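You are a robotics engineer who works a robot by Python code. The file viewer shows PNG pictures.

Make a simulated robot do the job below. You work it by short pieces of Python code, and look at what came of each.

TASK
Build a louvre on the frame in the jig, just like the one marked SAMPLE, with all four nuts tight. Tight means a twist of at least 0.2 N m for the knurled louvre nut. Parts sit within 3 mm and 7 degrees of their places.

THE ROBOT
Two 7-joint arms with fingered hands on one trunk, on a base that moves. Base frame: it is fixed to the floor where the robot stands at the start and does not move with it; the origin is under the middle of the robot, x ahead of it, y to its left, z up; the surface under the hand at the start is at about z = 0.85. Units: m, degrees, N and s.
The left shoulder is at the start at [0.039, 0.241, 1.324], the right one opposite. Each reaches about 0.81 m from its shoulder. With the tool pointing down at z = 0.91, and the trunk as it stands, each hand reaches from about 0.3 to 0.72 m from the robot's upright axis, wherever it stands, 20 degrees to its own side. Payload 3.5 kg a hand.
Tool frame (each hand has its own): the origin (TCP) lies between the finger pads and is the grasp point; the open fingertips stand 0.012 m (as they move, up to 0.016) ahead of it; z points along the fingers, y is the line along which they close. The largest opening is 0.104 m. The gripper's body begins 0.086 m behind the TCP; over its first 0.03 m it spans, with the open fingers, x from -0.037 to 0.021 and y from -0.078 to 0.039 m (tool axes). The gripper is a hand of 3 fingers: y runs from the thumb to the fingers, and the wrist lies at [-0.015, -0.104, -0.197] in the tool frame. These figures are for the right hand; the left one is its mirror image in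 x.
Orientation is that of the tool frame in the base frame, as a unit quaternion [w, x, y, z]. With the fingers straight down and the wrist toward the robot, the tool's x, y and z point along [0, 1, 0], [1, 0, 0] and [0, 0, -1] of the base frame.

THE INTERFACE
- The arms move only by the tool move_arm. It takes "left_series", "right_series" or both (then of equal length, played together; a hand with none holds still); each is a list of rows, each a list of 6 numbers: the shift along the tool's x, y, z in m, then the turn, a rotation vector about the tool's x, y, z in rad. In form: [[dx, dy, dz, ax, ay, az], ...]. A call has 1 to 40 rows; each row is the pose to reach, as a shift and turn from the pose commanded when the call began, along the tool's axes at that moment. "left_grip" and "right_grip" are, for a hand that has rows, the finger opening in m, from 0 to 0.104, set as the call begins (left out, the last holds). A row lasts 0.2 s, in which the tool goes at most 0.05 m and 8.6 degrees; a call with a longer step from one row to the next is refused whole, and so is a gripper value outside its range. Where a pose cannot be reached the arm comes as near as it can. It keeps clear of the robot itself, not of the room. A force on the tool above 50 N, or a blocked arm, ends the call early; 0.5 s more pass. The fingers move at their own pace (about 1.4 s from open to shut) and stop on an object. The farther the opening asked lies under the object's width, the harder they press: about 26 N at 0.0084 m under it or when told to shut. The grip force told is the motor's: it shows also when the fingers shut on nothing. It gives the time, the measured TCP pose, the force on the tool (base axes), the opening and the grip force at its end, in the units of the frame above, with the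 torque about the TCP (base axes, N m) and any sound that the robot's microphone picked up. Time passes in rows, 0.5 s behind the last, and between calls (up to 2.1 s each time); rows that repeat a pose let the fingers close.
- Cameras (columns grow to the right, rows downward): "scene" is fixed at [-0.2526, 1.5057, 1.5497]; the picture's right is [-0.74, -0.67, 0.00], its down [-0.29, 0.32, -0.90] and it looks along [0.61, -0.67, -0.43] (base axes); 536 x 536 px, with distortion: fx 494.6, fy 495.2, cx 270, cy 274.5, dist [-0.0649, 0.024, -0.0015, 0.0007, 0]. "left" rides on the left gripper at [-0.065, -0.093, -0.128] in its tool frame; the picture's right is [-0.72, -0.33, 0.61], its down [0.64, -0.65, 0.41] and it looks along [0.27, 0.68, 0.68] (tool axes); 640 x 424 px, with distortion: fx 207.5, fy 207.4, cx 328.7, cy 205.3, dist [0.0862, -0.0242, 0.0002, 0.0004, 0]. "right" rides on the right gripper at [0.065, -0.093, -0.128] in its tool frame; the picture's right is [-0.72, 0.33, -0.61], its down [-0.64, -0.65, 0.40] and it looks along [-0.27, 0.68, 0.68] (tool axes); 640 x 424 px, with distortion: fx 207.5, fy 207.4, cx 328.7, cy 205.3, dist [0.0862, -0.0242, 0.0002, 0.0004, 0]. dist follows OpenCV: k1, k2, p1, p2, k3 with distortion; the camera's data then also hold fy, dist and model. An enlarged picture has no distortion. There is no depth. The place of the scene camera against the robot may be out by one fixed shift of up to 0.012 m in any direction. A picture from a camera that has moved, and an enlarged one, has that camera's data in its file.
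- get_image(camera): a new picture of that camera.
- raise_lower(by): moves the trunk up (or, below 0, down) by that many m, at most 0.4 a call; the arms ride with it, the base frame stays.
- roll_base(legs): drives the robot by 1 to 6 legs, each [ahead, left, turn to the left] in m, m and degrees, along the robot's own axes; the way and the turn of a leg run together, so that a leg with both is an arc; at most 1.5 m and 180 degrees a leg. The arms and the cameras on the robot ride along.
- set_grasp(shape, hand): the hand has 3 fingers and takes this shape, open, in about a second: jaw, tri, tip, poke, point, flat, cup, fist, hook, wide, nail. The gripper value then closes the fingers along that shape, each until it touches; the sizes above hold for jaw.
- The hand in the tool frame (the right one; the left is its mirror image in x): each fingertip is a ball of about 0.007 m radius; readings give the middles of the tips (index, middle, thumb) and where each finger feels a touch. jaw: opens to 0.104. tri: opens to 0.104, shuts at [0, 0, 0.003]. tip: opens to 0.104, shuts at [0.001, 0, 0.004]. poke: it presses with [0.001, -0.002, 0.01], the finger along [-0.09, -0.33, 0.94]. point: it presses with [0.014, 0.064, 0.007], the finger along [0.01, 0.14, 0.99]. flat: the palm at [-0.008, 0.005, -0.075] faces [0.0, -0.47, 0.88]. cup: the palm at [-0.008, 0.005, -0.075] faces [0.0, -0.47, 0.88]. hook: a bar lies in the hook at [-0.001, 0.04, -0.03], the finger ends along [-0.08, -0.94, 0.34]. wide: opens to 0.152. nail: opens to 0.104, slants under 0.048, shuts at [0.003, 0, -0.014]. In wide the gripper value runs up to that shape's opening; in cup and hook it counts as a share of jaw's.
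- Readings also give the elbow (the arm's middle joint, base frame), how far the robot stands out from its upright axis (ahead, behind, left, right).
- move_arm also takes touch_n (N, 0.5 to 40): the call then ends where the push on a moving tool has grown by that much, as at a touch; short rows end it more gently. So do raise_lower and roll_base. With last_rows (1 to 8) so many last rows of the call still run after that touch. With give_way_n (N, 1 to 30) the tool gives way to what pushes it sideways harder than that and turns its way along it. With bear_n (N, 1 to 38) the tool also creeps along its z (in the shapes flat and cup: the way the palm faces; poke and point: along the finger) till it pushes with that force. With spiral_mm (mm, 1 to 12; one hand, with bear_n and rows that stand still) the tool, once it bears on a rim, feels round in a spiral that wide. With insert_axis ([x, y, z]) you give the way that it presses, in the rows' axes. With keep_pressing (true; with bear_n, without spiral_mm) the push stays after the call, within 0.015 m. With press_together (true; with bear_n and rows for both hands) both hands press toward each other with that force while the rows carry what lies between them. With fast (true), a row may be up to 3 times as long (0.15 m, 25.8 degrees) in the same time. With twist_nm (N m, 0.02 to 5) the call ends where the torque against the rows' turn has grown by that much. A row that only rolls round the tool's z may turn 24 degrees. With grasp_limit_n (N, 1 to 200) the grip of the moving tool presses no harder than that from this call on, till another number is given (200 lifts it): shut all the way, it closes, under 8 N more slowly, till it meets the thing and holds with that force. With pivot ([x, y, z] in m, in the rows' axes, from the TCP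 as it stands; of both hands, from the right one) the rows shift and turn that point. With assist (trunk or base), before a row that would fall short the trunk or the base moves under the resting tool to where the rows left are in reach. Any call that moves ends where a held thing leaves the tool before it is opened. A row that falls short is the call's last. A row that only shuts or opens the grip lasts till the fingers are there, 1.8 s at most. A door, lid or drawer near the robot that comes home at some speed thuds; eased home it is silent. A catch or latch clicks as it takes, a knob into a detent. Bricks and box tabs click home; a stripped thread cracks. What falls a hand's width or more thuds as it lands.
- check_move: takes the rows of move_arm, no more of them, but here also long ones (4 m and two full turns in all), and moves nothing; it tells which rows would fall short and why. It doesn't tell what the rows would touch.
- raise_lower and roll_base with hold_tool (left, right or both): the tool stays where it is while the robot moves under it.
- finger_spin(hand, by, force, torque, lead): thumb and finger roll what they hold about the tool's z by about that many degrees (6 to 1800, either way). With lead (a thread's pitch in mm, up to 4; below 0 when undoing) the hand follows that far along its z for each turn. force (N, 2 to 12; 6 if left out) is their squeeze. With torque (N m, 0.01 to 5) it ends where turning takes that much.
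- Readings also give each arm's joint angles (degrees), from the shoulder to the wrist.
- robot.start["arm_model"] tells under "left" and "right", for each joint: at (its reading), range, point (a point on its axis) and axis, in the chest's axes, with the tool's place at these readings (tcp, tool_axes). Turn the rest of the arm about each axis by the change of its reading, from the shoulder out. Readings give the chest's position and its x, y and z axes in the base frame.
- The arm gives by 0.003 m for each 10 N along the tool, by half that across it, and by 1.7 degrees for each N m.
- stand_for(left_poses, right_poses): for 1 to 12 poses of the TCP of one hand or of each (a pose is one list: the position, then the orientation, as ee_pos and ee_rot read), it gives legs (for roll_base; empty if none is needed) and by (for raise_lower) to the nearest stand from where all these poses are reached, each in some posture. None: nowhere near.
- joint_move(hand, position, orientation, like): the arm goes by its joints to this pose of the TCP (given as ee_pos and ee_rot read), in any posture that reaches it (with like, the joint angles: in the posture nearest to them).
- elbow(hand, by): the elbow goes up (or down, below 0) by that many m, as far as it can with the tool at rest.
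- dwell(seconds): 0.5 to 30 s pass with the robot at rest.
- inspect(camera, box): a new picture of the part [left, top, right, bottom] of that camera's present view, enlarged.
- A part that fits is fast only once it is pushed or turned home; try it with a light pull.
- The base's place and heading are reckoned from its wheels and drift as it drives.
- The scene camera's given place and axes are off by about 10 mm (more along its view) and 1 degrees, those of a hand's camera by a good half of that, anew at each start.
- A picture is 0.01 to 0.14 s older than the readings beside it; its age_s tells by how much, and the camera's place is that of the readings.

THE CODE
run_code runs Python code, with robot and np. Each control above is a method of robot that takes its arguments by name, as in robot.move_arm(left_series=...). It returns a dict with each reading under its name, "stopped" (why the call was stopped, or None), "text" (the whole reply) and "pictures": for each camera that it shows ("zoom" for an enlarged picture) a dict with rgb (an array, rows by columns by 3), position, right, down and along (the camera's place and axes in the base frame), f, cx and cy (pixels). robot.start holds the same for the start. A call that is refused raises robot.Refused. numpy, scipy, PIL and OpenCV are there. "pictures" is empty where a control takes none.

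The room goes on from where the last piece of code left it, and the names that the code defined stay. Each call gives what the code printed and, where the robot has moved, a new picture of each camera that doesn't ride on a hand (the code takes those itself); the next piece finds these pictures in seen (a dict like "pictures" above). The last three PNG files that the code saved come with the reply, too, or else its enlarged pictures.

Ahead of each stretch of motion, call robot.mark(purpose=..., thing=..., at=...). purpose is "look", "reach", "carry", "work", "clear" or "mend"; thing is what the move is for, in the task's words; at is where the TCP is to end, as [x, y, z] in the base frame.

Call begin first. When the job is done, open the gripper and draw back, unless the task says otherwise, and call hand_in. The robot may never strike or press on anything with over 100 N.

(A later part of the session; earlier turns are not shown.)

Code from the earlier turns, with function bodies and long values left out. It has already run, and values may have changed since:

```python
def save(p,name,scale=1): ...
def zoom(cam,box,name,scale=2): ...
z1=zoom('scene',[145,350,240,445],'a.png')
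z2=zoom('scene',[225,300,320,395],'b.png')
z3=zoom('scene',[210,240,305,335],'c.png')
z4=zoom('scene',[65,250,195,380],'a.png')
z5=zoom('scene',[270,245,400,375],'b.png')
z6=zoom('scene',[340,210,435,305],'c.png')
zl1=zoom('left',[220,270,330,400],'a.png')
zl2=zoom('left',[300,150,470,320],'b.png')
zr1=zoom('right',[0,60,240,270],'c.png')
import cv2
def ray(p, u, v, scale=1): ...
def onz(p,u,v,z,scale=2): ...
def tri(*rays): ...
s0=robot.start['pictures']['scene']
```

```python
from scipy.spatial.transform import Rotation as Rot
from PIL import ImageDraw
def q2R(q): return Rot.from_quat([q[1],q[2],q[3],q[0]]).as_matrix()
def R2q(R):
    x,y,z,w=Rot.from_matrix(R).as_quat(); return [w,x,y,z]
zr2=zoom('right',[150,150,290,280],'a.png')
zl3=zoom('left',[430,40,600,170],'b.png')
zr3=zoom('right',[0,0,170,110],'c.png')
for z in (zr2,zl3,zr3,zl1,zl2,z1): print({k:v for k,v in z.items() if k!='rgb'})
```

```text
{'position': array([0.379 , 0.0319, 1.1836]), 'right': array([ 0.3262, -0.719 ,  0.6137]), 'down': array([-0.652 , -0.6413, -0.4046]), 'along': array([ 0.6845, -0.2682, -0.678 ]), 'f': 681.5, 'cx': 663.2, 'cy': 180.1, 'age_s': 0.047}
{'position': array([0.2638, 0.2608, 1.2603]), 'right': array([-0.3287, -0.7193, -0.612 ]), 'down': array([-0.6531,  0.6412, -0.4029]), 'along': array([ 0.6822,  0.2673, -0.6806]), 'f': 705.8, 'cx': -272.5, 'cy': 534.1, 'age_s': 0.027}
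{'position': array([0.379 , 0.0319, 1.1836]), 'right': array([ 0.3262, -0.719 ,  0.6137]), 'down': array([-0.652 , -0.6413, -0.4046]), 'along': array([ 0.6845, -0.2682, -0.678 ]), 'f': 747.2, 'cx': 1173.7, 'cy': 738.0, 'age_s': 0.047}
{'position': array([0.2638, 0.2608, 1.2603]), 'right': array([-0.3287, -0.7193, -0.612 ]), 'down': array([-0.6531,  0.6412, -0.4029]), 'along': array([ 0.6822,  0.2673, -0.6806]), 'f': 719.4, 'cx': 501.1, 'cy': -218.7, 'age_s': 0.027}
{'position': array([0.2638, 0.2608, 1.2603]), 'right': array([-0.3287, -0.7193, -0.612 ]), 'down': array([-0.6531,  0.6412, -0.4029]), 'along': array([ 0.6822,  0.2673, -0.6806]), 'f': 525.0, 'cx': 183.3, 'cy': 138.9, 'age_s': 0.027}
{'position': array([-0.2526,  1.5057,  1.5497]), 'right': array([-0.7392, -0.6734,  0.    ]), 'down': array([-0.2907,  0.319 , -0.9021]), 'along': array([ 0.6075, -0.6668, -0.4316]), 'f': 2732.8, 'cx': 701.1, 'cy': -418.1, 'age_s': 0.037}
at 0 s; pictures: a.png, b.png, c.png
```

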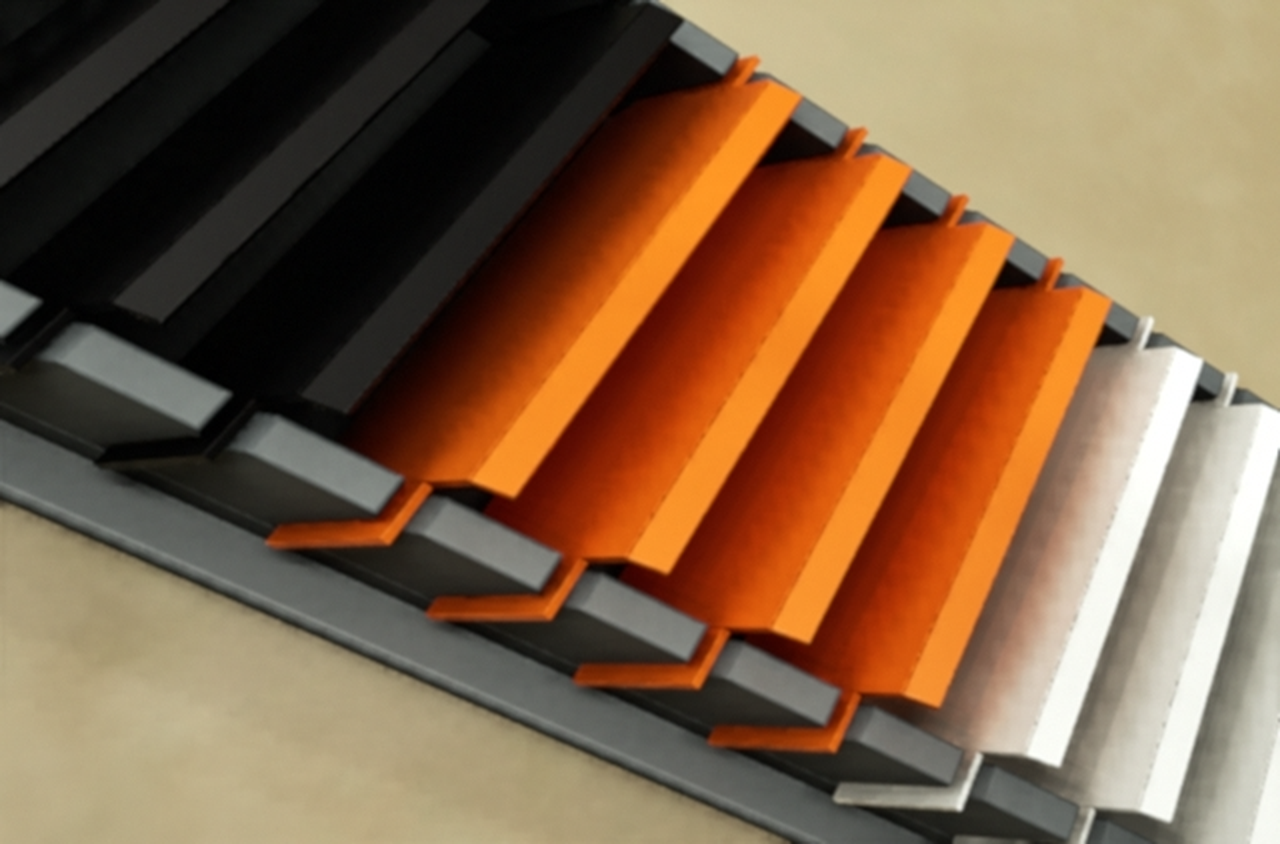

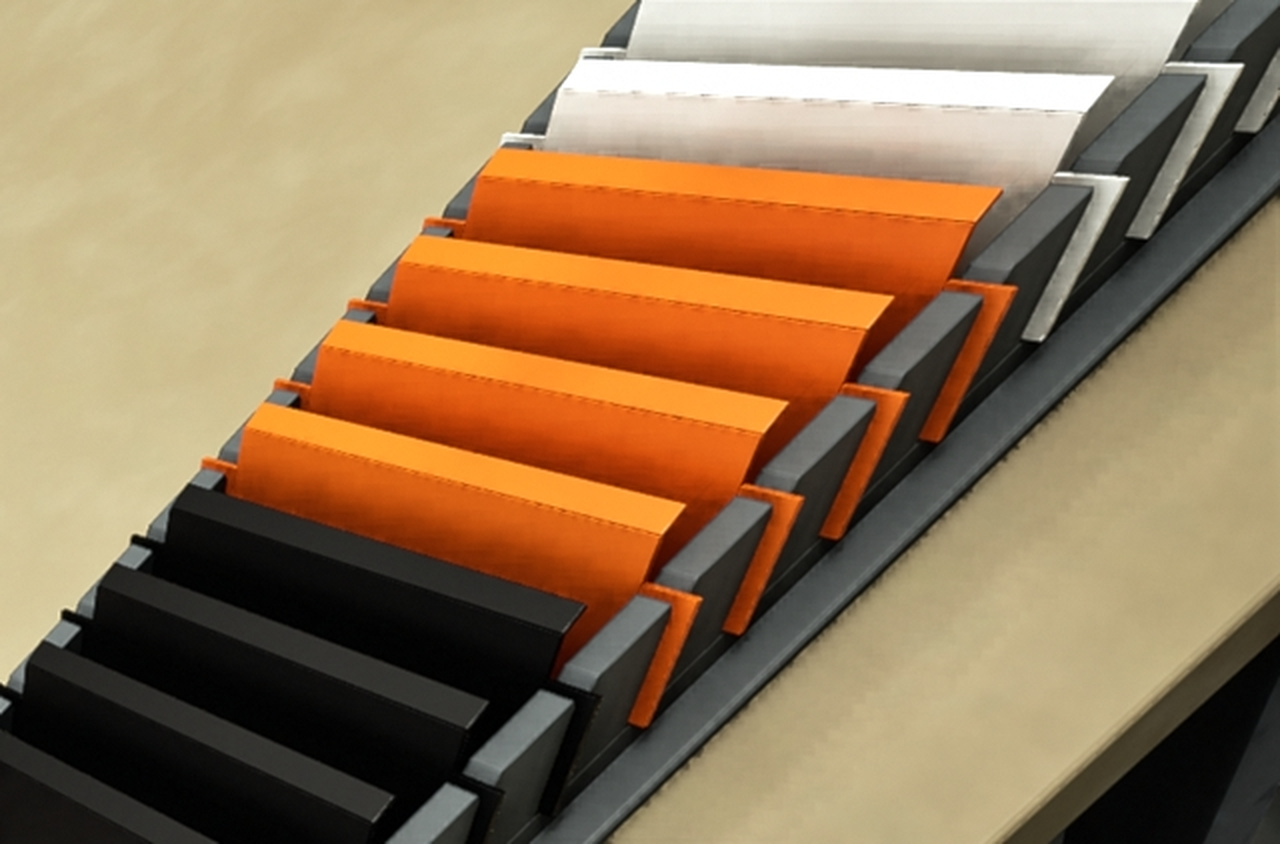

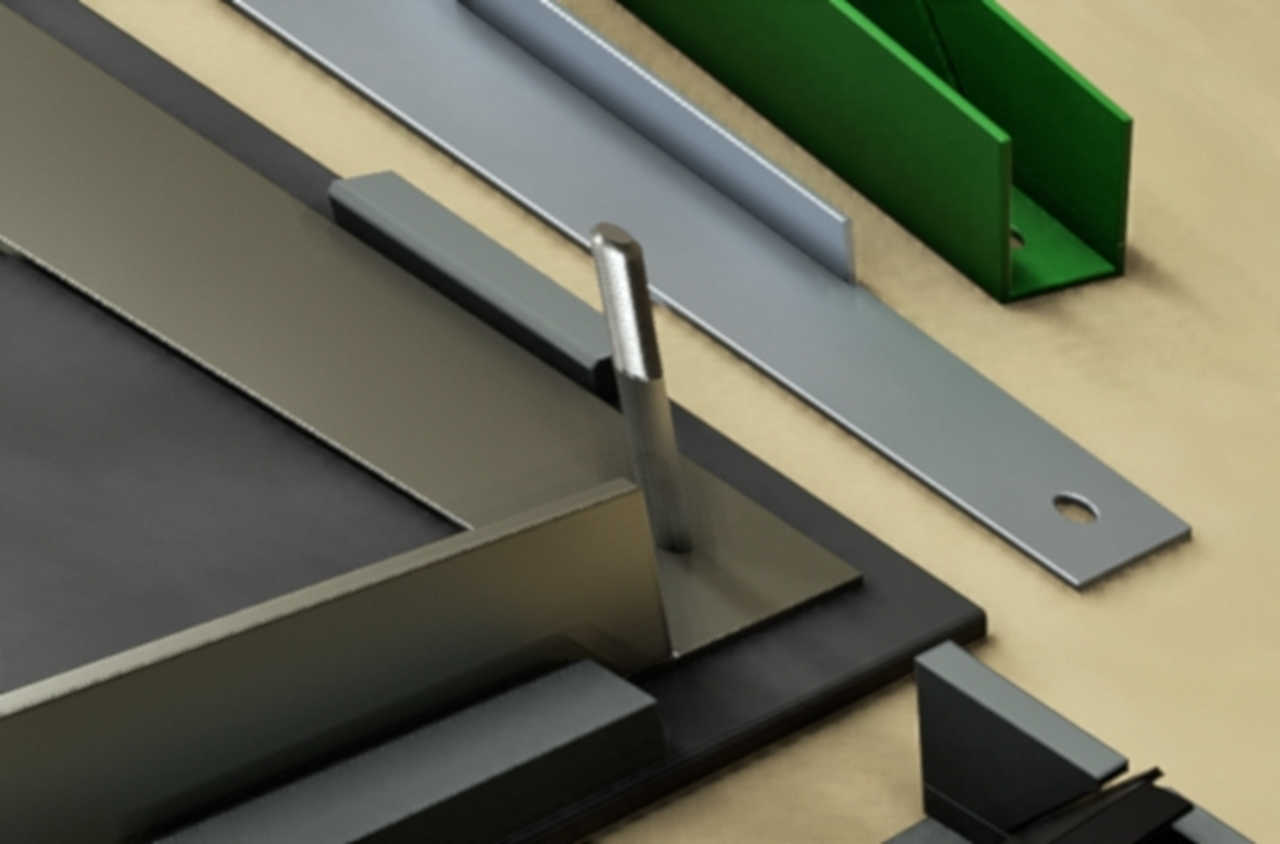

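```python
import time
from scipy.optimize import least_squares
for z in (z1,z2,z3,z4,z5,z6): z['cam']='scene'; z['st']=0
for z in (zl1,zl2,zl3): z['cam']='left'; z['st']=0
for z in (zr1,zr2,zr3): z['cam']='right'; z['st']=0
L0=robot.get_image(camera='left')['pictures']['left']; L0['cam']='left'; L0['st']=0
R0=robot.get_image(camera='right')['pictures']['right']; R0['cam']='right'; R0['st']=0
S0=dict(s0); S0['cam']='scene'; S0['st']=0
CAL={'scene':np.zeros(6),'left':np.zeros(6),'right':np.zeros(6)}
ST={0:np.zeros(6)}   # station correction: rotvec(3), shift(3)
def campose(p,cal=None,st=None):
    cal=cal or CAL; st=st or ST
    R=np.column_stack([p['right'],p['down'],p['along']]); U,_,Vt=np.linalg.svd(R); R=U@Vt
    c=cal[p['cam']]; o=np.array(p['position'])+R@c[3:]; R=R@Rot.from_rotvec(c[:3]).as_matrix()
    if p['cam']!='scene':
        s=st[p['st']]; Q=Rot.from_rotvec(s[:3]).as_matrix(); o=Q@o+s[3:]; R=Q@R
    return R,o
def proj_(p,R,o,X):
    Y=(np.atleast_2d(X)-o)@R; x=Y[:,0]/Y[:,2]; y=Y[:,1]/Y[:,2]
    if 'dist' in p:
        k1,k2,p1,p2,k3=p['dist']; r2=x*x+y*y; g=1+k1*r2+k2*r2*r2
        x,y=x*g+2*p1*x*y+p2*(r2+2*x*x), y*g+p1*(r2+2*y*y)+2*p2*x*y
    return np.column_stack([p['f']*x+p['cx'],p.get('fy',p['f'])*y+p['cy']])
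def proj(p,X,scale=1):
    R,o=campose(p); return (proj_(p,R,o,X)+0.5)*scale-0.5
def cray(p,u,v,scale=2):
    R,o=campose(p); q=dict(p); q['position']=o; q['right'],q['down'],q['along']=R.T
    return ray(q,u,v,scale)
def conz(p,u,v,z,scale=2):
    o,d=cray(p,u,v,scale); return o+d*(z-o[2])/d[2]
OBS={
'Snm':[(z5,949,232),(z6,513,712),(zl2,801,393)],
'Sfm':[(z5,563,137),(zl2,535,166),(zr3,614,236)],
'Snp':[(z5,536,610),(zl1,710,598)],
'c1h':[(z5,402,233),(zl2,538,132),(zr3,1076,507),(zr1,731,20)],
'c1nm':[(z5,459,235),(zl2,578,131),(zr3,1081,585)],
'c1fm':[(z5,381,213),(zl2,540,100),(zr3,1191,531)],
'gnt':[(z3,1023,284),(zl2,405,127),(zr3,1005,138)],
'gft':[(z3,926,255),(zl2,374,97),(zr3,1130,120)],
'gnb':[(z3,1023,405),(zl2,440,161),(zr3,1005,301)],
'Fnm':[(z6,585,903),(zl2,937,451),(z5,1002,373)],
'Fnp':[(z5,558,822),(zl1,848,687)],
'Jnm':[(z6,648,908),(zl2,1002,454)],
'O1n':[(z6,725,478),(zl3,686,504),(zr2,516,497)],'O1f':[(z6,366,401),(zl3,262,403),(zr2,800,97)],
'O2n':[(z6,760,447),(zl3,788,401),(zr2,667,573)],'O2f':[(z6,402,372),(zl3,338,320),(zr2,909,169)],
'O3n':[(z6,794,417),(zl3,893,296),(zr2,811,642)],'O3f':[(z6,440,345),(zl3,417,236),(zr2,1014,236)],
'O4n':[(z6,826,388),(zl3,1003,189),(zr2,939,707)],'O4f':[(z6,477,316),(zl3,499,149),(zr2,1111,299)],
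'O1tt':[(z6,745,538),(zl3,701,597),(zr2,387,543)],'O1tb':[(z6,715,645),(zl3,646,726),(zr2,271,546)],
'O4tt':[(z6,846,446),(zl3,1017,288),(zr2,834,749)],'O4tb':[(z6,818,549),(zl3,938,442),(zr2,712,745)],
'O1k':[(zl3,658,535),(zr2,472,481)],'O1ti':[(zl3,645,585),(zr2,420,483)],'O1tf':[(zl3,204,460),(zr2,755,58)],
'SNn':[(z2,888,356),(zl1,527,606)],'SNf':[(z2,299,158),(zl1,445,171)],
'nut1':[(z4,769,817),(zl1,203,262)],'nut2':[(z4,907,729),(zl1,274,182)],'nut3':[(z4,1037,646),(zl1,346,98)],
'Tfm':[(S0,598,438),(L0,800,54),(R0,729,269)],
}
def runBA(OBS,free_st=(),flat=(),verbose=True):
    names=list(OBS); X0=np.array([tri(*[cray(*o) for o in OBS[n]])[0] for n in names])
    cams=['scene','left','right']
    x0=np.concatenate([CAL[c] for c in cams]+[ST[s][[2,3,4]] for s in free_st]+[X0.ravel()])
    k=18+3*len(free_st)
    def unpack(x):
        cal={c:x[6*i:6*i+6] for i,c in enumerate(cams)}; st=dict(ST)
        for i,s in enumerate(free_st): st[s]=np.array([0,0,x[18+3*i],x[19+3*i],x[20+3*i],0])
        return cal,st,x[k:].reshape(-1,3)
    def res(x):
        cal,st,X=unpack(x); out=[]; cache={}
        for n,Xn in zip(names,X):
            for p,u,v in OBS[n]:
                if id(p) not in cache: cache[id(p)]=campose(p,cal,st)
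                out+=list(((proj_(p,*cache[id(p)],Xn)[0]+0.5)*2-0.5-[u,v])/2.0)
        for c in cams:
            s=1 if c=='scene' else 0.55
            out+=list(cal[c][:3]/(np.radians(0.7)*s))+list(cal[c][3:]/(0.008*s))
        for g in flat:
            zz=np.array([X[names.index(n)][2] for n in g]); out+=list((zz-zz.mean())/0.0004)
        return np.array(out)
    r=least_squares(res,x0,loss='soft_l1',x_scale=0.001)
    cal,st,X=unpack(r.x); CAL.update(cal); ST.update(st)
    if verbose:
        i=0
        for n,Xn in zip(names,X):
            m=len(OBS[n]); print(n,Xn,np.round(r.fun[i:i+2*m]*2,1)); i+=2*m
        for c in cams: print(c,np.degrees(cal[c][:3]),cal[c][3:]*1000)
    return dict(zip(names,X))
P=runBA(OBS,flat=[('Snm','Sfm','Snp'),('c1h','c1nm','c1fm'),('O1n','O1f','O2n','O2f','O3n','O3f','O4n','O4f'),('nut1','nut2','nut3'),('Fnm','Fnp'),('SNn','SNf'),('gnb','Tfm')])
```

```text
Snm [0.4272 0.2732 0.9249] [ 0.6 -0.2 -0.6 -1.3  0.1  0.8]
Sfm [0.5841 0.2985 0.9251] [ 0.6  0.5 -2.1 -0.5 -0.1  0.3]
Snp [0.3737 0.6031 0.9252] [-0.4  0.4  0.6  0.1]
c1h [0.6649 0.2937 0.8566] [-0.9  1.2  0.7  1.   0.1  0.4  0.3 -0.1]
c1nm [0.6483 0.2768 0.8562] [-0.4 -1.2  0.3 -1.6 -0.7  0.1]
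c1fm [0.6838 0.2822 0.8563] [ 1.1  0.5 -0.1 -0.5  0.3 -0.8]
gnt [0.7016 0.3466 0.8933] [ 0.4  0.  -4.1  0.   0.   0.4]
gft [0.7366 0.3498 0.8932] [-0.1  0.3  1.3 -0.3  0.  -0.4]
gnb [0.7013 0.3464 0.8548] [-1.1 -2.   1.2  0.3 -0.7  0.6]
Fnm [0.4103 0.2525 0.8644] [-0.3  0.2 -0.2 -0.2  0.7  0. ]
Fnp [0.3516 0.6165 0.8644] [-0.5 -0.5  0.4  0.4]
Jnm [0.3987 0.2375 0.8612] [ 0.7  0.3 -0.7 -0.5]
O1n [0.4833 0.0552 0.9116] [ 0.4 -0.2 -0.3 -0.1 -0.   0.1]
O1f [0.5987 0.0744 0.9116] [ 0.5  0.   0.7  0.1  0.3 -1.3]
O2n [0.4878 0.026  0.9118] [-0.2  0.1  0.2  1.2  0.6  0. ]
O2f [0.6036 0.0452 0.9116] [ 1.2  0.3  0.3  0.9  1.  -1.5]
O3n [ 0.4929 -0.0037  0.9117] [-1.6 -0.1  0.3 -0.3 -0.4  0.4]
O3f [0.6084 0.0156 0.9116] [-0.1 -0.8  0.2 -0.  -0.3 -0.1]
O4n [ 0.4974 -0.033   0.9117] [-0.5  0.2 -0.3 -0.7 -0.4  0.6]
O4f [ 0.613  -0.0141  0.9118] [-0.7  0.4 -0.5 -0.3 -0.2  1.3]
O1tt [0.4683 0.0662 0.8994] [ 2.1 -0.1 -0.3  0.9  0.6 -0.5]
O1tb [0.4656 0.0835 0.8703] [ 0.8  0.3 -0.2  0.   0.2 -0.3]
O4tt [ 0.4828 -0.0222  0.8992] [ 0.1 -0.1 -1.1 -0.5 -0.1  1.3]
O4tb [ 0.48   -0.0051  0.8698] [-1.6  0.6  1.  -0.8 -0.7 -0.4]
O1k [0.4822 0.0629 0.9095] [ 1.3  0.9  0.3 -1.3]
O1ti [0.4794 0.0696 0.901 ] [-0.7 -0.5 -0.2  0.7]
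O1tf [0.6089 0.0898 0.8989] [ 0.2  0.1  0.1 -0.1]
SNn [0.4047 0.69   0.9154] [-0.1 -0.2  0.   0.1]
SNf [0.5616 0.7157 0.9154] [ 0.1  0.3 -0.3 -0.4]
nut1 [0.6509 0.9528 0.8773] [ 0.1  0.1 -0.2 -0.1]
nut2 [0.6602 0.8941 0.8773] [ 0.2  0.2 -0.6 -0.3]
nut3 [0.6697 0.8348 0.8774] [-0.1  0.   0.4  0.1]
Tfm [ 1.0888 -0.1022  0.8548] [-0.5  0.4 -0.5  0.7  0.6  1.7]
scene [ 0.6347 -0.8631 -0.0981] [-1.5484 -5.8702 -0.9221]
left [ 0.0754  0.0164 -0.3221] [ 0.9266 -0.0508  0.9178]
right [-0.358  -0.0028 -0.0078] [-0.7722  0.459  -0.5747]
at 0 s; pictures: none, as the robot has not moved
```

```python
psi=np.arctan2(*(P['Sfm']-P['Snm'])[[1,0]]); psi2=np.arctan2(-(P['Snp']-P['Snm'])[0],(P['Snp']-P['Snm'])[1]); print(np.degrees([psi,psi2]))
psi=psi2; ZT=0.8548
def Rz(a): return Rot.from_rotvec([0,0,a]).as_matrix()
JO=(P['Sfm']+P['Snp'])/2; JO[2]=ZT; RJ=Rz(psi); print(JO)
def toJ(X): return (np.asarray(X)-JO)@RJ
def frJ(X): return np.asarray(X)@RJ.T+JO
for n in P: print(n,np.round(toJ(P[n])*1000,1))
def J(p,u,v,h,scale=2): return np.round(toJ(conz(p,u,v,ZT+h/1000,scale))*1000,1)
def onplane(p,u,v,axis,val,scale=2):
    o,d=cray(p,u,v,scale); o=toJ(o); d=d@RJ; return np.round((o+d*(val/1000-o[axis])/d[axis])*1000,1)
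print('green',J(z3,210,897,0),J(z3,100,857,0),J(z3,1023,405,0),'tops',J(z3,204,766,38.4),J(z3,92,719,38.4),J(z3,1025,286,38.4),J(z3,924,254,38.4))
print('blue',J(z4,153,827,0),J(z4,80,793,0),J(z4,957,381,0),'tops',J(z4,135,723,38.4),J(z4,57,687,38.4),J(z4,949,290,38.4),J(z4,879,265,38.4))
print('cover1',J(z3,624,885,1.5),J(z3,590,840,1.5),J(z5,459,235,1.5),J(z5,381,213,1.5),J(z5,402,233,1.5),'flange',J(z3,666,730,1.5),J(z5,298,277,1.5))
print('cover2',J(z3,360,483,1.5),J(z3,262,449,1.5),J(z3,278,479,1.5),J(z4,763,619,1.5),J(z4,774,654,1.5),J(z4,698,625,1.5),'flange',J(z4,856,535,1.5),J(z3,103,538,1.5))
print('sample',J(z1,855,996,2),J(z1,60,589,2),J(z2,999,578,2))
print('sample nuts',J(z1,813,632,60.6),J(z1,166,323,60.6))
```

```text
[9.1504 9.2177]
[0.4789 0.4508 0.8548]
Snm [ -79.5 -167.    70.1]
Sfm [  79.5 -167.2   70.3]
Snp [-79.5 167.2  70.4]
c1h [ 158.4 -184.9    1.8]
c1nm [ 139.3 -198.9    1.4]
c1fm [ 175.3 -199.2    1.5]
gnt [ 203.2 -138.5   38.5]
gft [ 238.2 -140.9   38.4]
gnb [ 202.8 -138.7   -0. ]
Fnm [ -99.5 -184.7    9.6]
Fnp [-99.1 184.    9.6]
Jnm [-113.4 -197.6    6.4]
O1n [ -59.  -391.1   56.8]
O1f [  57.9 -390.7   56.8]
O2n [ -59.2 -420.7   57. ]
O2f [  58.1 -420.3   56.8]
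O3n [ -59.  -450.8   56.9]
O3f [  58.1 -450.3   56.8]
O4n [ -59.3 -480.4   56.9]
O4f [  57.9 -480.3   57. ]
O1tt [ -72.  -377.9   44.6]
O1tb [ -72.  -360.4   15.5]
O4tt [ -72.  -467.4   44.4]
O4tb [ -71.9 -450.1   15. ]
O1k [ -58.9 -383.4   54.7]
O1ti [ -60.6 -376.3   46.2]
O1tf [  70.5 -377.1   44.1]
SNn [-34.9 248.1  60.6]
SNf [124.1 248.3  60.6]
nut1 [250.2 468.   22.5]
nut2 [249.9 408.6  22.5]
nut3 [249.9 348.6  22.6]
Tfm [ 513.4 -643.5    0. ]
green [223.1 223.    0. ] [258.8 222.5   0. ] [ 201.8 -137.6    0. ] tops [221.7 224.6  38.4] [260.3 220.9  38.4] [ 202.2 -137.7   38.4] [ 239.2 -141.5   38.4]
blue [433.8 555.7   0. ] [469.4 556.3   0. ] [433.5 193.5   0. ] tops [432.9 555.4  38.4] [471.2 555.7  38.4] [433.8 193.1  38.4] [471.3 191.9  38.4]
cover1 [138.8 163.2   1.5] [158.8 149.3   1.5] [ 138.5 -197.8    1.5] [ 175.9 -199.3    1.5] [ 159.  -186.7    1.5] flange [175.5  90.2   1.5] [ 173.5 -126.6    1.5]
cover2 [332.2  15.3   1.5] [369.7  12.9   1.5] [353.5  26.2   1.5] [364.6 361.7   1.5] [344.9 375.9   1.5] [380.2 376.7   1.5] flange [379.3 302.4   1.5] [371.4  83.6   1.5]
sample [-56.  601.7   2. ] [142.1 602.4   2. ] [-56.3 232.7   2. ]
sample nuts [-35.3 583.6  60.6] [124.6 583.2  60.6]
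at 0 s; pictures: none, as the robot has not moved
```

```python
print('table corners',J(S0,240,476,0,1),J(S0,33,358,0,1),J(S0,299,219,0,1),J(S0,447,250,0,1),J(R0,650,722,0))
print('robot in J',toJ([0,0,0]))
def Rtool(yaw=0,pitch=0,roll=0):
    # fingers down, y along u turned by yaw (deg); pitch: fingers lean toward tool +y; roll about tool y
    R0_=np.array([[0,1,0],[1,0,0],[0,0,-1.]]).T
    return RJ@Rz(np.radians(yaw))@R0_@Rot.from_euler('x',-pitch,degrees=True).as_matrix()@Rot.from_euler('y',roll,degrees=True).as_matrix()
def pose(pj,R): return [float(a) for a in list(frJ(np.array(pj)/1000))+R2q(R)]
for pit in (0,10,20,30):
    r=robot.stand_for(left_poses=[pose([451,374,25],Rtool(0,pit))]); print(pit,r['text'])
r=robot.stand_for(right_poses=[pose([451,374,25],Rtool(0,0))]); print(r['text'])
print(r.keys())
zz=zoom('scene',[356,110,536,536],'a.png')
```

```text
table corners [-142.3  654.     0. ] [512.3 648.2   0. ] [ 511.1 -644.     0. ] [-142.6 -638.5    0. ] [-138.8 -645.9    0. ]
robot in J [-0.5449 -0.3682 -0.8548]
0 legs: [[0.225, 0.525, 0.0], [0.0, 0.0, -15.0]]
by: -0.1
10 legs: [[0.225, 0.45, 0.0], [0.0, 0.0, -15.0]]
by: -0.1
20 legs: [[0.225, 0.45, 0.0], [0.0, 0.0, -15.0]]
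by: -0.1
30 legs: [[0.225, 0.525, 0.0]]
by: -0.1
legs: [[0.15, 0.75, 0.0], [0.0, 0.0, 60.0]]
by: -0.1
dict_keys(['stopped', 'text', 'legs', 'by', 'pictures'])
at 0 s; pictures: scene, a.png
```

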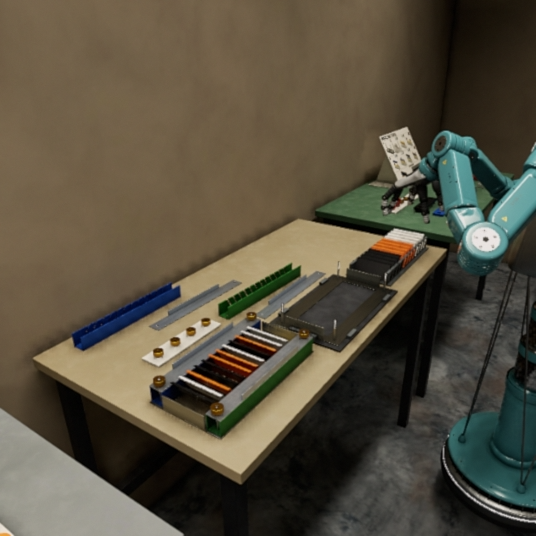

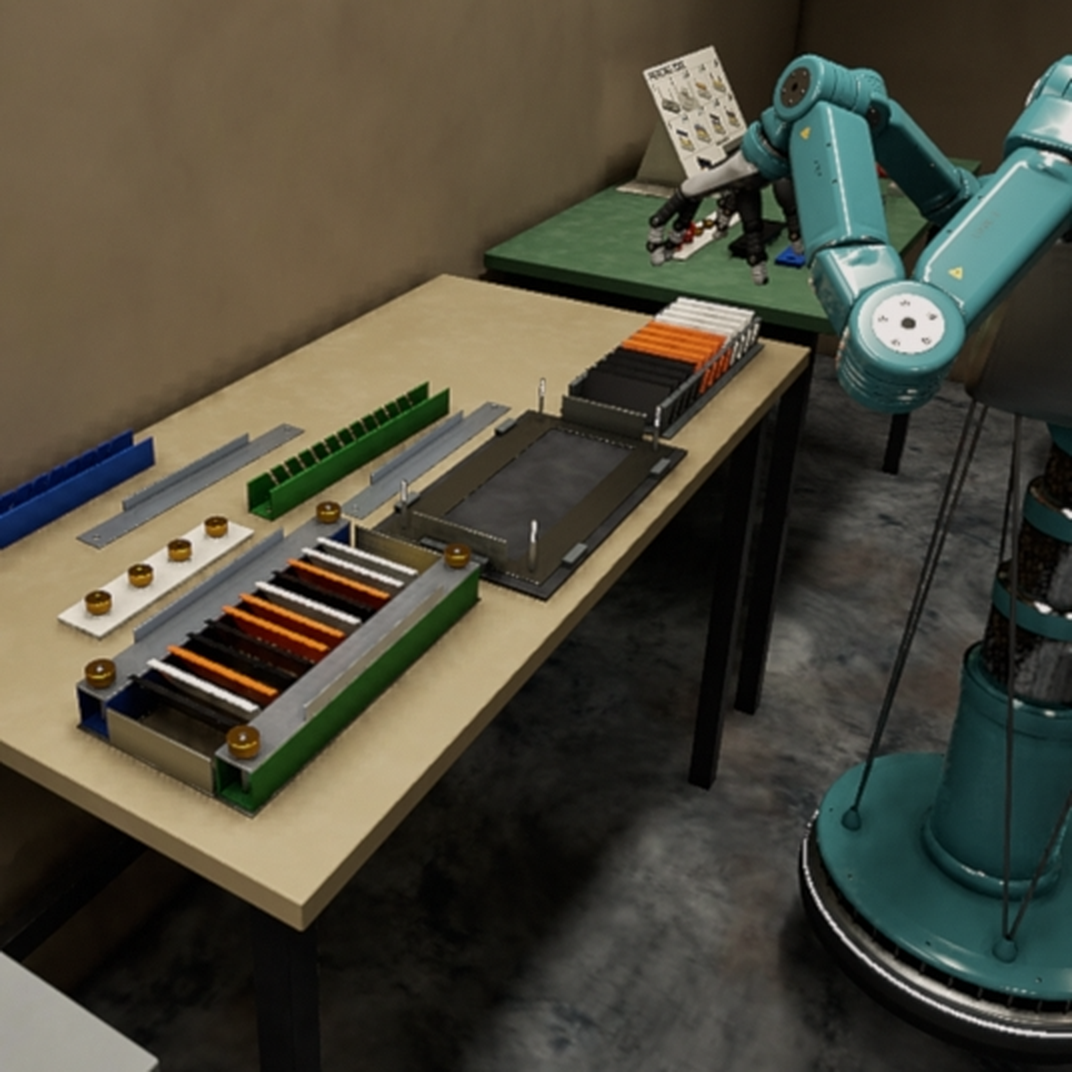

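```python
AM=robot.start['arm_model']
class Arm:
    def __init__(s,m):
        s.q0=np.radians(m['at']); s.lim=np.radians(m['range']); s.p=np.array(m['point']); a=np.array(m['axis']); s.a=a/np.linalg.norm(a,axis=1)[:,None]
        s.tcp=np.array(m['tcp']); R=np.array(m['tool_axes']).T; U,_,Vt=np.linalg.svd(R); s.R=U@Vt
        s.K=[np.array([[0,-z,y],[z,0,-x],[-y,x,0]]) for x,y,z in s.a]; s.K2=[k@k for k in s.K]
    def fk(s,q):
        R=np.eye(3); t=np.zeros(3); A=np.empty((7,3)); Pp=np.empty((7,3))
        for i in range(7):
            A[i]=R@s.a[i]; Pp[i]=R@s.p[i]+t; d=q[i]-s.q0[i]
            Q=np.eye(3)+np.sin(d)*s.K[i]+(1-np.cos(d))*s.K2[i]
            t=t+R@(s.p[i]-Q@s.p[i]); R=R@Q
        return R@s.tcp+t,R@s.R,A,Pp
    def ik(s,p,R,q,n=60,margin=0.03):
        q=q.copy()
        for it in range(n):
            x,Rx,A,Pp=s.fk(q); E=R@Rx.T
            e=np.r_[p-x,0.2*Rot.from_matrix(E).as_rotvec()]
            if np.linalg.norm(e)<2e-4: return q,True
            Jm=np.vstack([np.cross(A,x-Pp).T,0.2*A.T])
            for k in range(3):
                dq=Jm.T@np.linalg.solve(Jm@Jm.T+1e-4*np.eye(6),e)
                bad=((q<=s.lim[:,0]+margin+1e-6)&(dq<0))|((q>=s.lim[:,1]-margin-1e-6)&(dq>0))
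                if not bad.any(): break
                Jm[:,bad]=0
            dq*=min(1,0.4/max(np.abs(dq).max(),1e-9)); q=np.clip(q+dq,s.lim[:,0]+margin,s.lim[:,1]-margin)
        return q,False
ARM={h:Arm(AM[h]) for h in ('left','right')}
CH0=np.array([0.0195,0,1.3255])+[0.0022,-0.001,0]; CR0=np.array(robot.start['chest axes']).T
def chest(stn):
    u,v,hd,dz=stn; Q=RJ@Rz(np.radians(hd)); b=frJ([u/1000,v/1000,0]); b[2]=0
    return b+Q@(CH0+[0,0,dz]),Q@CR0
rng=np.random.default_rng(0)
def solve(h,stn,pj,R,tries=14):
    c,Rc=chest(stn); p=(frJ(np.array(pj)/1000)-c)@Rc; Rl=Rc.T@R; a=ARM[h]; best=None
    for k in range(tries):
        q=a.q0 if k==0 else np.radians(np.array([rng.uniform(0,100),rng.uniform(0,90),rng.uniform(-90,90),rng.uniform(40,120),rng.uniform(-140,140),rng.uniform(-100,100),rng.uniform(-150,150)]))
        q,ok=a.ik(p,Rl,q)
        if ok:
            m=np.degrees(np.minimum(q-a.lim[:,0],a.lim[:,1]-q)).min()
            if best is None or m>best[0]: best=(m,q)
    if best is None: return None
    el=toJ(c+Rc@a.fk(best[1])[3][3])*1000
    return round(best[0]),np.round(np.degrees(best[1])).astype(int).tolist(),np.round(el).astype(int).tolist()
for stn in [(-350,180,-35,-0.05),(-370,200,-55,-0.05)]:
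    print(stn)
    for n,pj,yaw in [('blue pick',[451,374,22],0),('blue up',[451,374,100],0),('blue over',[-78,0,110],0),('blue place',[-78,0,32],0),('green pick',[231,42,22],-3),('green pick flip',[231,42,22],177),('green place',[78,0,32],0),('green place flip',[78,0,32],180),('green over flip',[78,0,110],180),('c2',[375,193,8],0),('c1',[175,-18,8],0),('c1 flip',[175,-18,8],180),('c near flip',[-95,0,58],180),('c near',[-95,0,58],0)]:
        print(' ',n,'L',solve('left',stn,pj,Rtool(yaw)),'R',solve('right',stn,pj,Rtool(yaw)))
# body
for n,u,v,z in [('rod1 bot',852,818,0.22),('rod2 bot',1004,950,0.22),('rim',800,860,0.15)]: print(n,conz(zz|{'cam':'scene','st':0},u,v,z))
```

```text
(-350, 180, -35, -0.05)
  blue pick L (39, [42, 41, -5, 41, 27, -50, 11], [70, 415, 259]) R None
  blue up L (54, [59, 62, -58, 56, 57, -50, 33], [85, 479, 341]) R None
  blue over L (9, [91, -2, -112, 116, 64, -106, 156], [45, 149, 401]) R (13, [67, 24, -92, 131, 29, -83, 71], [-299, -269, 293])
  blue place L (17, [85, -6, -123, 108, -123, 97, -21], [29, 138, 365]) R (22, [17, 15, -56, 122, 4, -82, 27], [-415, -138, 135])
  green pick L (41, [72, 33, -97, 85, 34, -74, 101], [106, 323, 319]) R None
  green pick flip L None R None
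  green place L (17, [70, 20, -99, 100, -147, 97, -59], [85, 262, 300]) R (28, [61, 5, -87, 84, 30, -61, 52], [-242, -190, 262])
  green place flip L (32, [77, 14, -100, 51, -58, 83, 65], [82, 226, 331]) R None
  green over flip L (26, [81, 19, -91, 62, -62, 89, 75], [99, 247, 358]) R None
  c2 L (52, [40, 36, -32, 66, 18, -63, 51], [57, 387, 232]) R None
  c1 L (26, [38, 8, -44, 79, -7, -89, 73], [-10, 264, 183]) R (8, [64, -15, -83, 38, -136, 43, -151], [-190, -99, 283])
  c1 flip L None R None
  c near flip L (40, [81, 17, -106, 92, -64, 61, 98], [92, 236, 349]) R (10, [95, -13, -127, 75, 130, -82, -143], [-166, -136, 412])
  c near L (8, [81, -4, -115, 111, 55, -107, 156], [31, 146, 346]) R (16, [51, 27, -88, 128, 17, -81, 63], [-346, -252, 230])
(-370, 200, -55, -0.05)
  blue pick L (53, [-4, 71, -4, 55, 60, -37, 34], [93, 454, 319]) R None
  blue up L (53, [28, 94, -59, 66, 80, -30, 45], [107, 464, 422]) R None
  blue over L (15, [99, 13, -120, 127, -109, 100, -8], [57, 82, 436]) R (29, [61, 6, -83, 110, 35, -75, 44], [-399, -186, 260])
  blue place L (9, [-5, -11, -33, 118, -54, -106, 65], [-220, 273, 127]) R (28, [39, 5, -74, 102, 21, -72, 27], [-436, -122, 179])
  green pick L (33, [42, 57, -61, 100, 25, -82, 97], [119, 335, 284]) R None
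  green pick flip L None R None
  green place L (19, [76, 42, -108, 114, -141, 96, -43], [130, 220, 339]) R None
  green place flip L (39, [71, 46, -92, 74, 118, -76, -106], [134, 240, 333]) R None
  green over flip L (34, [80, 50, -91, 83, -60, 81, 81], [145, 255, 370]) R None
  c2 L (64, [40, 74, -65, 80, 38, -50, 85], [124, 405, 341]) R None
  c1 L (32, [70, 46, -99, 95, 35, -83, 119], [131, 243, 324]) R None
  c1 flip L None R None
  c near flip L (37, [61, 43, -81, 107, 98, -69, -70], [119, 240, 295]) R None
  c near L (4, [80, 14, -114, 121, 57, -111, 168], [55, 94, 341]) R (31, [44, 8, -77, 109, 24, -75, 33], [-439, -147, 195])
rod1 bot [ 0.1866 -0.008   0.22  ]
rod2 bot [-0.0636  0.0899  0.22  ]
rim [0.2303 0.0524 0.15  ]
at 0 s; pictures: none, as the robot has not moved
```

```python
zz['cam']='scene'; zz['st']=0
for n,u,v,y in [('rod1 top',980,400,-0.008),('torso low',968,385,-0.008),('torso',1000,310,-0.008)]:
    o,d=cray(zz,u,v); print(n,o+d*(y-o[1])/d[1])
def f(s): return None if s is None else (s[0],s[1])
for stn in [(-400,0,0,0),(-400,30,-15,0),(-380,100,-25,-0.03)]:
    print(stn)
    for n,pj,yaw in [('blue pick',[451,374,22],0),('blue over',[-78,0,110],0),('blue place',[-78,0,32],0),('green pick',[231,42,22],-3),('green place flip',[78,0,32],180),('green over flip',[78,0,110],180),('c2',[375,193,8],0),('c far',[95,0,58],0),('c1',[175,-18,8],0),('c near flip',[-95,0,58],180),('nut1',[250,468,20],-30)]:
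        print(' ',n,'L',f(solve('left',stn,pj,Rtool(yaw),10)))
    for n,pj in [('W4',[0,-590,52]),('K1',[0,-260,52]),('slot1',[0,120,55]),('slot12',[0,-150,55])]:
        print(' ',n,'R II',f(solve('right',stn,pj,Rtool(-90,-30),10)),'R I',f(solve('right',stn,pj,Rtool(90,30),10)))
```

```text
rod1 top [ 0.1407 -0.008   0.9288]
torso low [ 0.1581 -0.008   0.944 ]
torso [ 0.1411 -0.008   1.0476]
(-400, 0, 0, 0)
  blue pick L None
  blue over L (15, [6, -1, -53, 123, -28, -100, 42])
  blue place L (23, [16, 11, -67, 112, -18, -92, 65])
  green pick L (19, [59, -4, -66, 31, 25, -44, 45])
  green place flip L None
  green over flip L None
  c2 L None
  c far L (27, [37, 4, -56, 85, 0, -80, 56])
  c1 L (17, [69, -6, -110, 44, -138, 47, -98])
  c near flip L (27, [68, 4, -98, 75, -77, 87, 69])
  nut1 L None
  W4 R II (51, [52, 70, -73, 60, -98, 64, -99]) R I None
  K1 R II (25, [42, 51, -62, 106, -127, 90, -41]) R I (41, [34, 50, -51, 64, -46, 74, 70])
  slot1 R II (10, [62, -13, -88, 61, -122, 90, -15]) R I (36, [48, 13, -79, 71, -62, 31, 100])
  slot12 R II (18, [47, 35, -68, 104, -130, 97, -29]) R I (57, [34, 45, -56, 78, -52, 58, 81])
(-400, 30, -15, 0)
  blue pick L None
  blue over L (4, [12, 9, -57, 128, -24, -111, 61])
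  blue place L (17, [12, 15, -63, 116, -22, -98, 74])
  green pick L (39, [47, 16, -52, 62, 13, -60, 54])
  green place flip L None
  green over flip L (20, [83, 1, -114, 33, -49, 95, 42])
  c2 L None
  c far L (34, [61, 25, -91, 96, 22, -81, 96])
  c1 L (36, [50, 13, -69, 65, 12, -66, 74])
  c near flip L (29, [61, 19, -87, 87, 97, -86, -99])
  nut1 L None
  W4 R II None R I None
  K1 R II (27, [87, 31, -120, 89, -101, 62, -42]) R I (22, [67, 21, -123, 24, 3, 88, 49])
  slot1 R II None R I (20, [51, -3, -80, 51, -57, 45, 89])
  slot12 R II (33, [71, 22, -96, 89, -115, 82, -33]) R I (49, [59, 27, -87, 54, -33, 66, 69])
(-380, 100, -25, -0.03)
  blue pick L None
  blue over L (6, [83, 7, -111, 125, 48, -109, 146])
  blue place L (13, [-9, -10, -43, 116, -48, -91, 53])
  green pick L (43, [47, 25, -58, 77, 15, -72, 69])
  green place flip L (28, [77, 6, -109, 37, 127, -87, -130])
  green over flip L (29, [89, 12, -114, 54, -45, 86, 57])
  c2 L (34, [50, 16, -6, 36, 3, -48, 21])
  c far L (20, [57, 25, -81, 102, 20, -95, 98])
  c1 L (31, [37, 8, -44, 76, -5, -80, 66])
  c near flip L (17, [47, 16, -65, 93, 84, -98, -87])
  nut1 L (63, [5, 66, -12, 65, 94, -39, -37])
  W4 R II None R I None
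  K1 R II (27, [91, 27, -120, 81, -94, 63, -58]) R I None
  slot1 R II (3, [63, -20, -89, 64, 56, -94, 150]) R I (22, [53, -1, -79, 58, 120, -54, -88])
  slot12 R II (21, [62, 20, -78, 88, -124, 94, -51]) R I (33, [65, 17, -91, 37, -32, 82, 65])
at 0 s; pictures: none, as the robot has not moved
```

```python
def track(h,stn,poses,q=None):
    # follow poses, using the spare freedom to stay off the joint limits
    c,Rc=chest(stn); a=ARM[h]; q=a.q0.copy() if q is None else q.copy(); out=[]
    for pj,R in poses:
        p=(frJ(np.array(pj)/1000)-c)@Rc; Rl=Rc.T@R
        for k in range(12):
            q,ok=a.ik(p,Rl,q,n=25)
            x,Rx,A,Pp=a.fk(q); Jm=np.vstack([np.cross(A,x-Pp).T,0.2*A.T]); nv=np.linalg.svd(Jm)[2][-1]
            g=np.exp(-(q-a.lim[:,0])/0.2)-np.exp(-(a.lim[:,1]-q)/0.2); s=g@nv/(np.abs(g).sum()+1e-6)
            if k<11: q=q+np.clip(s*0.25,-0.08,0.08)*nv
        m=np.degrees(np.minimum(q-a.lim[:,0],a.lim[:,1]-q)).min()
        out.append((round(m) if ok else -1,np.round(np.degrees(q)).astype(int).tolist()))
    return out
t0=time.time()
for stn in [(-350,180,-35,0),(-360,160,-40,0),(-350,250,-35,0),(-330,180,-25,0)]:
    for roll in (-25,0,25):
        R=Rtool(0,0,roll)
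        o=track('left',stn,[([200,374,200],R),([451,374,22],R),([200,150,130],R),([50,50,120],R),([-78,0,110],R),([-78,0,32],R)])
        print(stn,roll,'z',np.round(R[:,2]@RJ,2),[a for a,b in o],o[1][1],o[-2][1])
print(time.time()-t0)
```

```text
(-350, 180, -35, 0) -25 z [ 0.   -0.42 -0.91] [18, -1, -1, -1, -1, -1] [51, 41, -26, 7, 101, -38, -32] [69, -21, -73, 4, 62, -81, 65]
(-350, 180, -35, 0) 0 z [ 0.  0. -1.] [11, 13, 16, 9, 6, 13] [53, 37, -17, 15, 38, -34, 3] [0, -17, -48, 112, -53, -107, 60]
(-350, 180, -35, 0) 25 z [-0.    0.42 -0.91] [10, -1, -1, -1, -1, -1] [60, 27, -9, 5, -19, -36, 26] [68, -21, -70, 4, 47, -101, 63]
(-360, 160, -40, 0) -25 z [ 0.   -0.42 -0.91] [20, -1, 20, 8, 12, 25] [29, 53, -18, 31, 98, -33, -16] [-3, 11, -53, 132, -37, -96, 90]
(-360, 160, -40, 0) 0 z [ 0.  0. -1.] [12, 16, 18, 9, 8, 16] [46, 44, -8, 18, 40, -35, -3] [-5, -15, -43, 119, -56, -105, 57]
(-360, 160, -40, 0) 25 z [-0.    0.42 -0.91] [11, 9, 10, 6, -1, 3] [54, 36, -20, 11, 1, -37, 24] [2, -21, -42, 103, -67, -113, 45]
(-350, 250, -35, 0) -25 z [ 0.   -0.42 -0.91] [13, -1, -1, -1, -1, -1] [56, 35, -35, 4, 101, -32, -27] [70, -21, -72, 4, 68, -71, 60]
(-350, 250, -35, 0) 0 z [ 0.  0. -1.] [11, 14, 15, 5, 3, 8] [56, 31, -23, 16, 30, -35, 16] [16, -20, -53, 94, -42, -111, 72]
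(-350, 250, -35, 0) 25 z [-0.    0.42 -0.91] [5, -1, -1, -1, -1, -1] [65, 22, -137, 4, 99, -38, 38] [74, -21, -145, 4, 132, -91, 59]
(-330, 180, -25, 0) -25 z [ 0.   -0.42 -0.91] [18, -1, 28, 20, 14, 30] [49, 38, -44, 27, 97, -32, -11] [15, 5, -72, 120, -28, -101, 98]
(-330, 180, -25, 0) 0 z [ 0.  0. -1.] [13, -1, -1, -1, -1, -1] [65, 26, -99, 5, 108, -26, 3] [68, -21, -70, 4, 66, -84, 49]
(-330, 180, -25, 0) 25 z [-0.    0.42 -0.91] [5, -1, -1, -1, -1, -1] [66, 18, -136, 4, 98, -34, 33] [71, -21, -145, 4, 135, -91, 50]
6.769811391830444
at 0 s; pictures: none, as the robot has not moved
```

```python
CUR={'st':0}
def shot(cam,box=None):
    if box is None: p=robot.get_image(camera=cam)['pictures'][cam]
    else: p=robot.inspect(camera=cam,box=[float(b) for b in box])['pictures']['zoom']
    p=dict(p); p['cam']=cam; p['st']=CUR['st'] if cam!='scene' else 0; return p
TS0=[shot('scene',[x,y,x+90,y+90]) for x in range(60,400,75) for y in (210,285,355)]
TR0=[shot('right',[x,y,x+120,y+80]) for x,y in [(0,120),(80,150),(150,180),(220,200),(150,120),(230,150)]]
TL0=[shot('left',[x,y,x+120,y+80]) for x,y in [(380,130),(440,80),(490,30),(520,0),(340,170),(380,210),(250,330),(210,270)]]
def legto(stn,cur):
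    b=frJ([stn[0]/1000,stn[1]/1000,0]); s=ST[CUR['st']]; Q=Rot.from_rotvec(s[:3]).as_matrix()
    b=Q.T@(b-s[3:]); th=np.radians(cur[2]); D=(Rz(th).T@(b-[cur[0],cur[1],0]))[:2]
    d=psi+np.radians(stn[2])-s[2]-th
    M=np.eye(2) if abs(d)<1e-4 else np.array([[np.sin(d),-(1-np.cos(d))],[1-np.cos(d),np.sin(d)]])/d
    a=np.linalg.solve(M,D); print('target',b[:2],np.degrees(th+d)); return [float(a[0]),float(a[1]),float(np.degrees(d))]
leg=legto((-340,175,-37),robot.start['robot x, y, heading']); print(leg)
robot.mark(purpose='reach',thing='blue channel',at=[float(a) for a in frJ([0.451,0.374,0.022])])
r=robot.roll_base(legs=[leg]); print(r['text']); LAST=r
CUR['st']=1; ST[1]=np.zeros(6)
L1=shot('left'); R1=shot('right'); save(L1,'a.png',2); save(R1,'b.png',2)
```

```text
target [0.1153 0.569 ] -27.78228731208488
[-0.022100081907155036, 0.5855980692546544, -27.88228731208488]
t: 3.5
left_ee_pos: [0.5872, 0.6879, 1.1322]
left_ee_rot: [-0.001, 0.857, 0.516, -0.001]
left_wrist_force: [-0.5, 0.1, -0.2]
left_wrist_torque: [0.01, 0.01, -0.01]
left_width: 0.1035
left_grip_force: 0.1
left_shape: jaw
left_fingertips: [[-0.0068, 0.0584, 0.0023], [0.0108, 0.0592, 0.0039], [0.0002, -0.0583, 0.0013]]
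left_joint angles: [10.3, 53.6, 11.2, 143.8, 53.2, -102.1, 36.5]
left_elbow: [0.4238, 0.9566, 1.1555]
right_ee_pos: [0.5203, 0.3161, 1.0547]
right_ee_rot: [-0.001, 0.857, 0.515, 0.0]
right_wrist_force: [0.8, 0.1, 0.1]
right_wrist_torque: [0.03, -0.01, -0.03]
right_width: 0.1037
right_grip_force: 0.0
right_shape: jaw
right_fingertips: [[0.0061, 0.0586, 0.0029], [-0.0106, 0.0583, 0.0039], [-0.0009, -0.0591, 0.0021]]
right_joint angles: [38.3, 2.1, -41.5, 108.4, 0.5, -105.8, 41.6]
right_elbow: [0.2123, 0.2535, 1.0874]
trunk travel left (down, up): [-0.419, 0.335]
robot x, y, heading: [0.1258, 0.5673, -27.8]
stands out: [0.547, 0.24, 0.564, 0.308]
chest position: [0.1367, 0.5577, 1.325]
chest axes: [[0.8823, -0.4678, -0.052], [0.4685, 0.8835, 0.0008], [0.0456, -0.0251, 0.9986]]
at 3 s; pictures: scene, a.png, b.png
```

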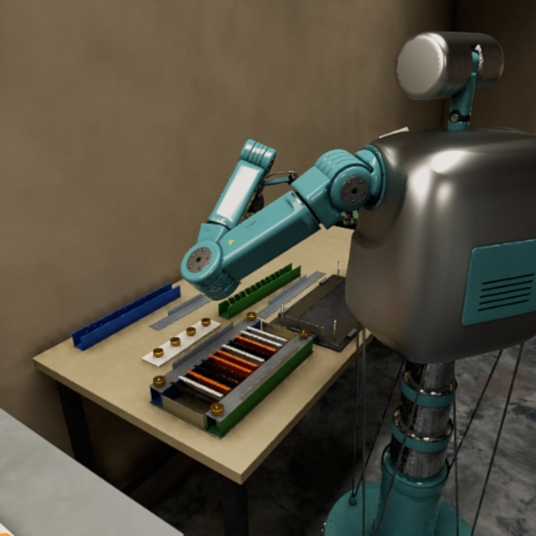

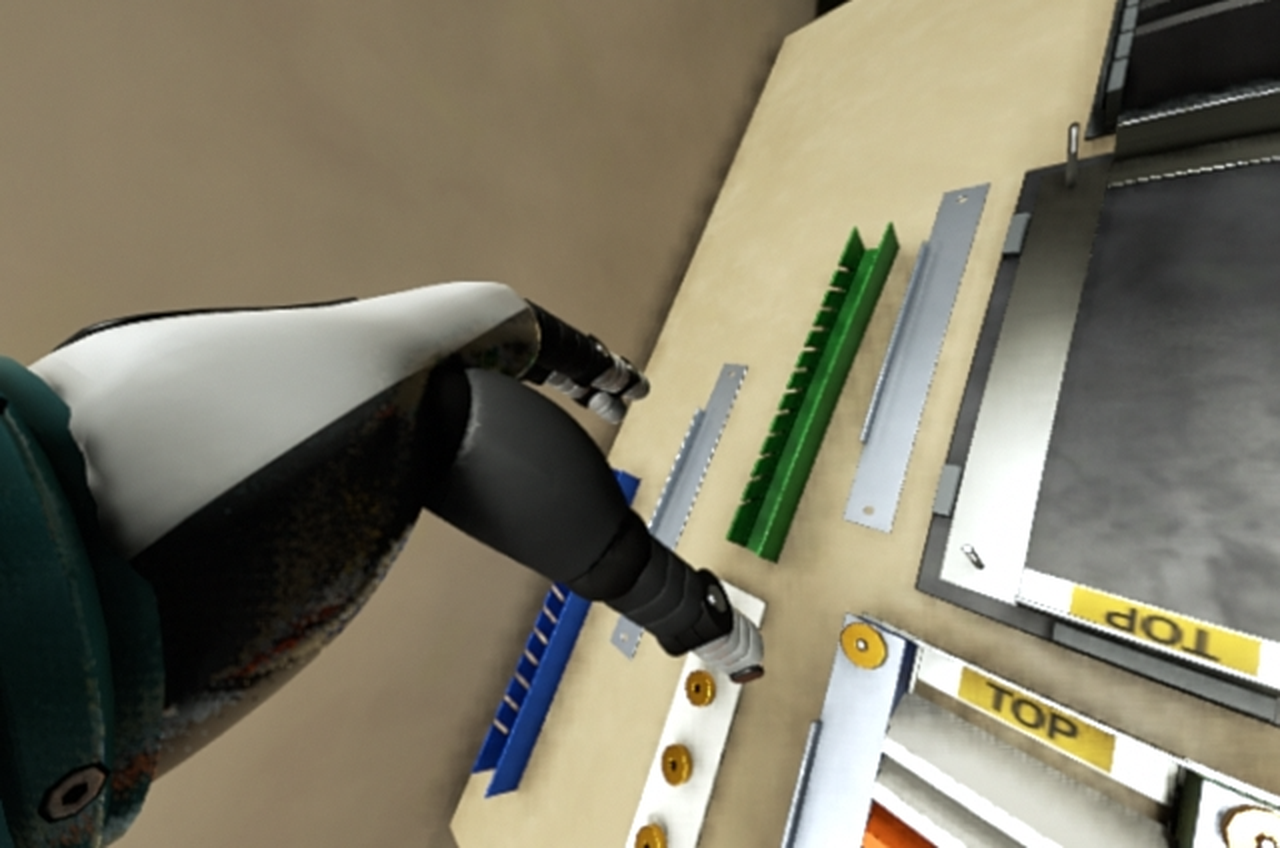

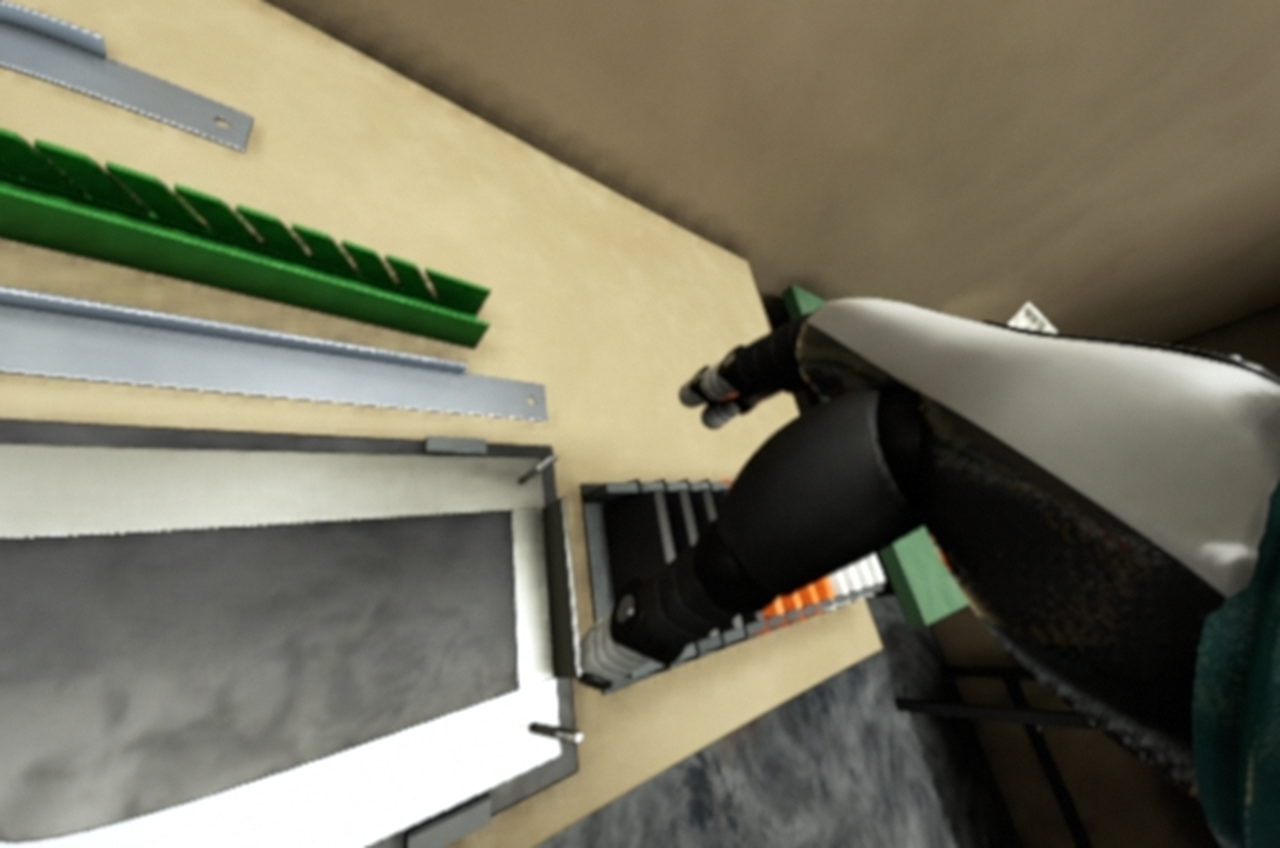

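```python
a1=shot('left',[410,215,590,335]); save(a1,'a.png',2)
a2=shot('left',[400,50,600,183]); save(a2,'b.png',2)
a3=shot('right',[170,120,330,260]); save(a3,'c.png',2)
```

```text
at 3 s; pictures: a.png, b.png, c.png
```

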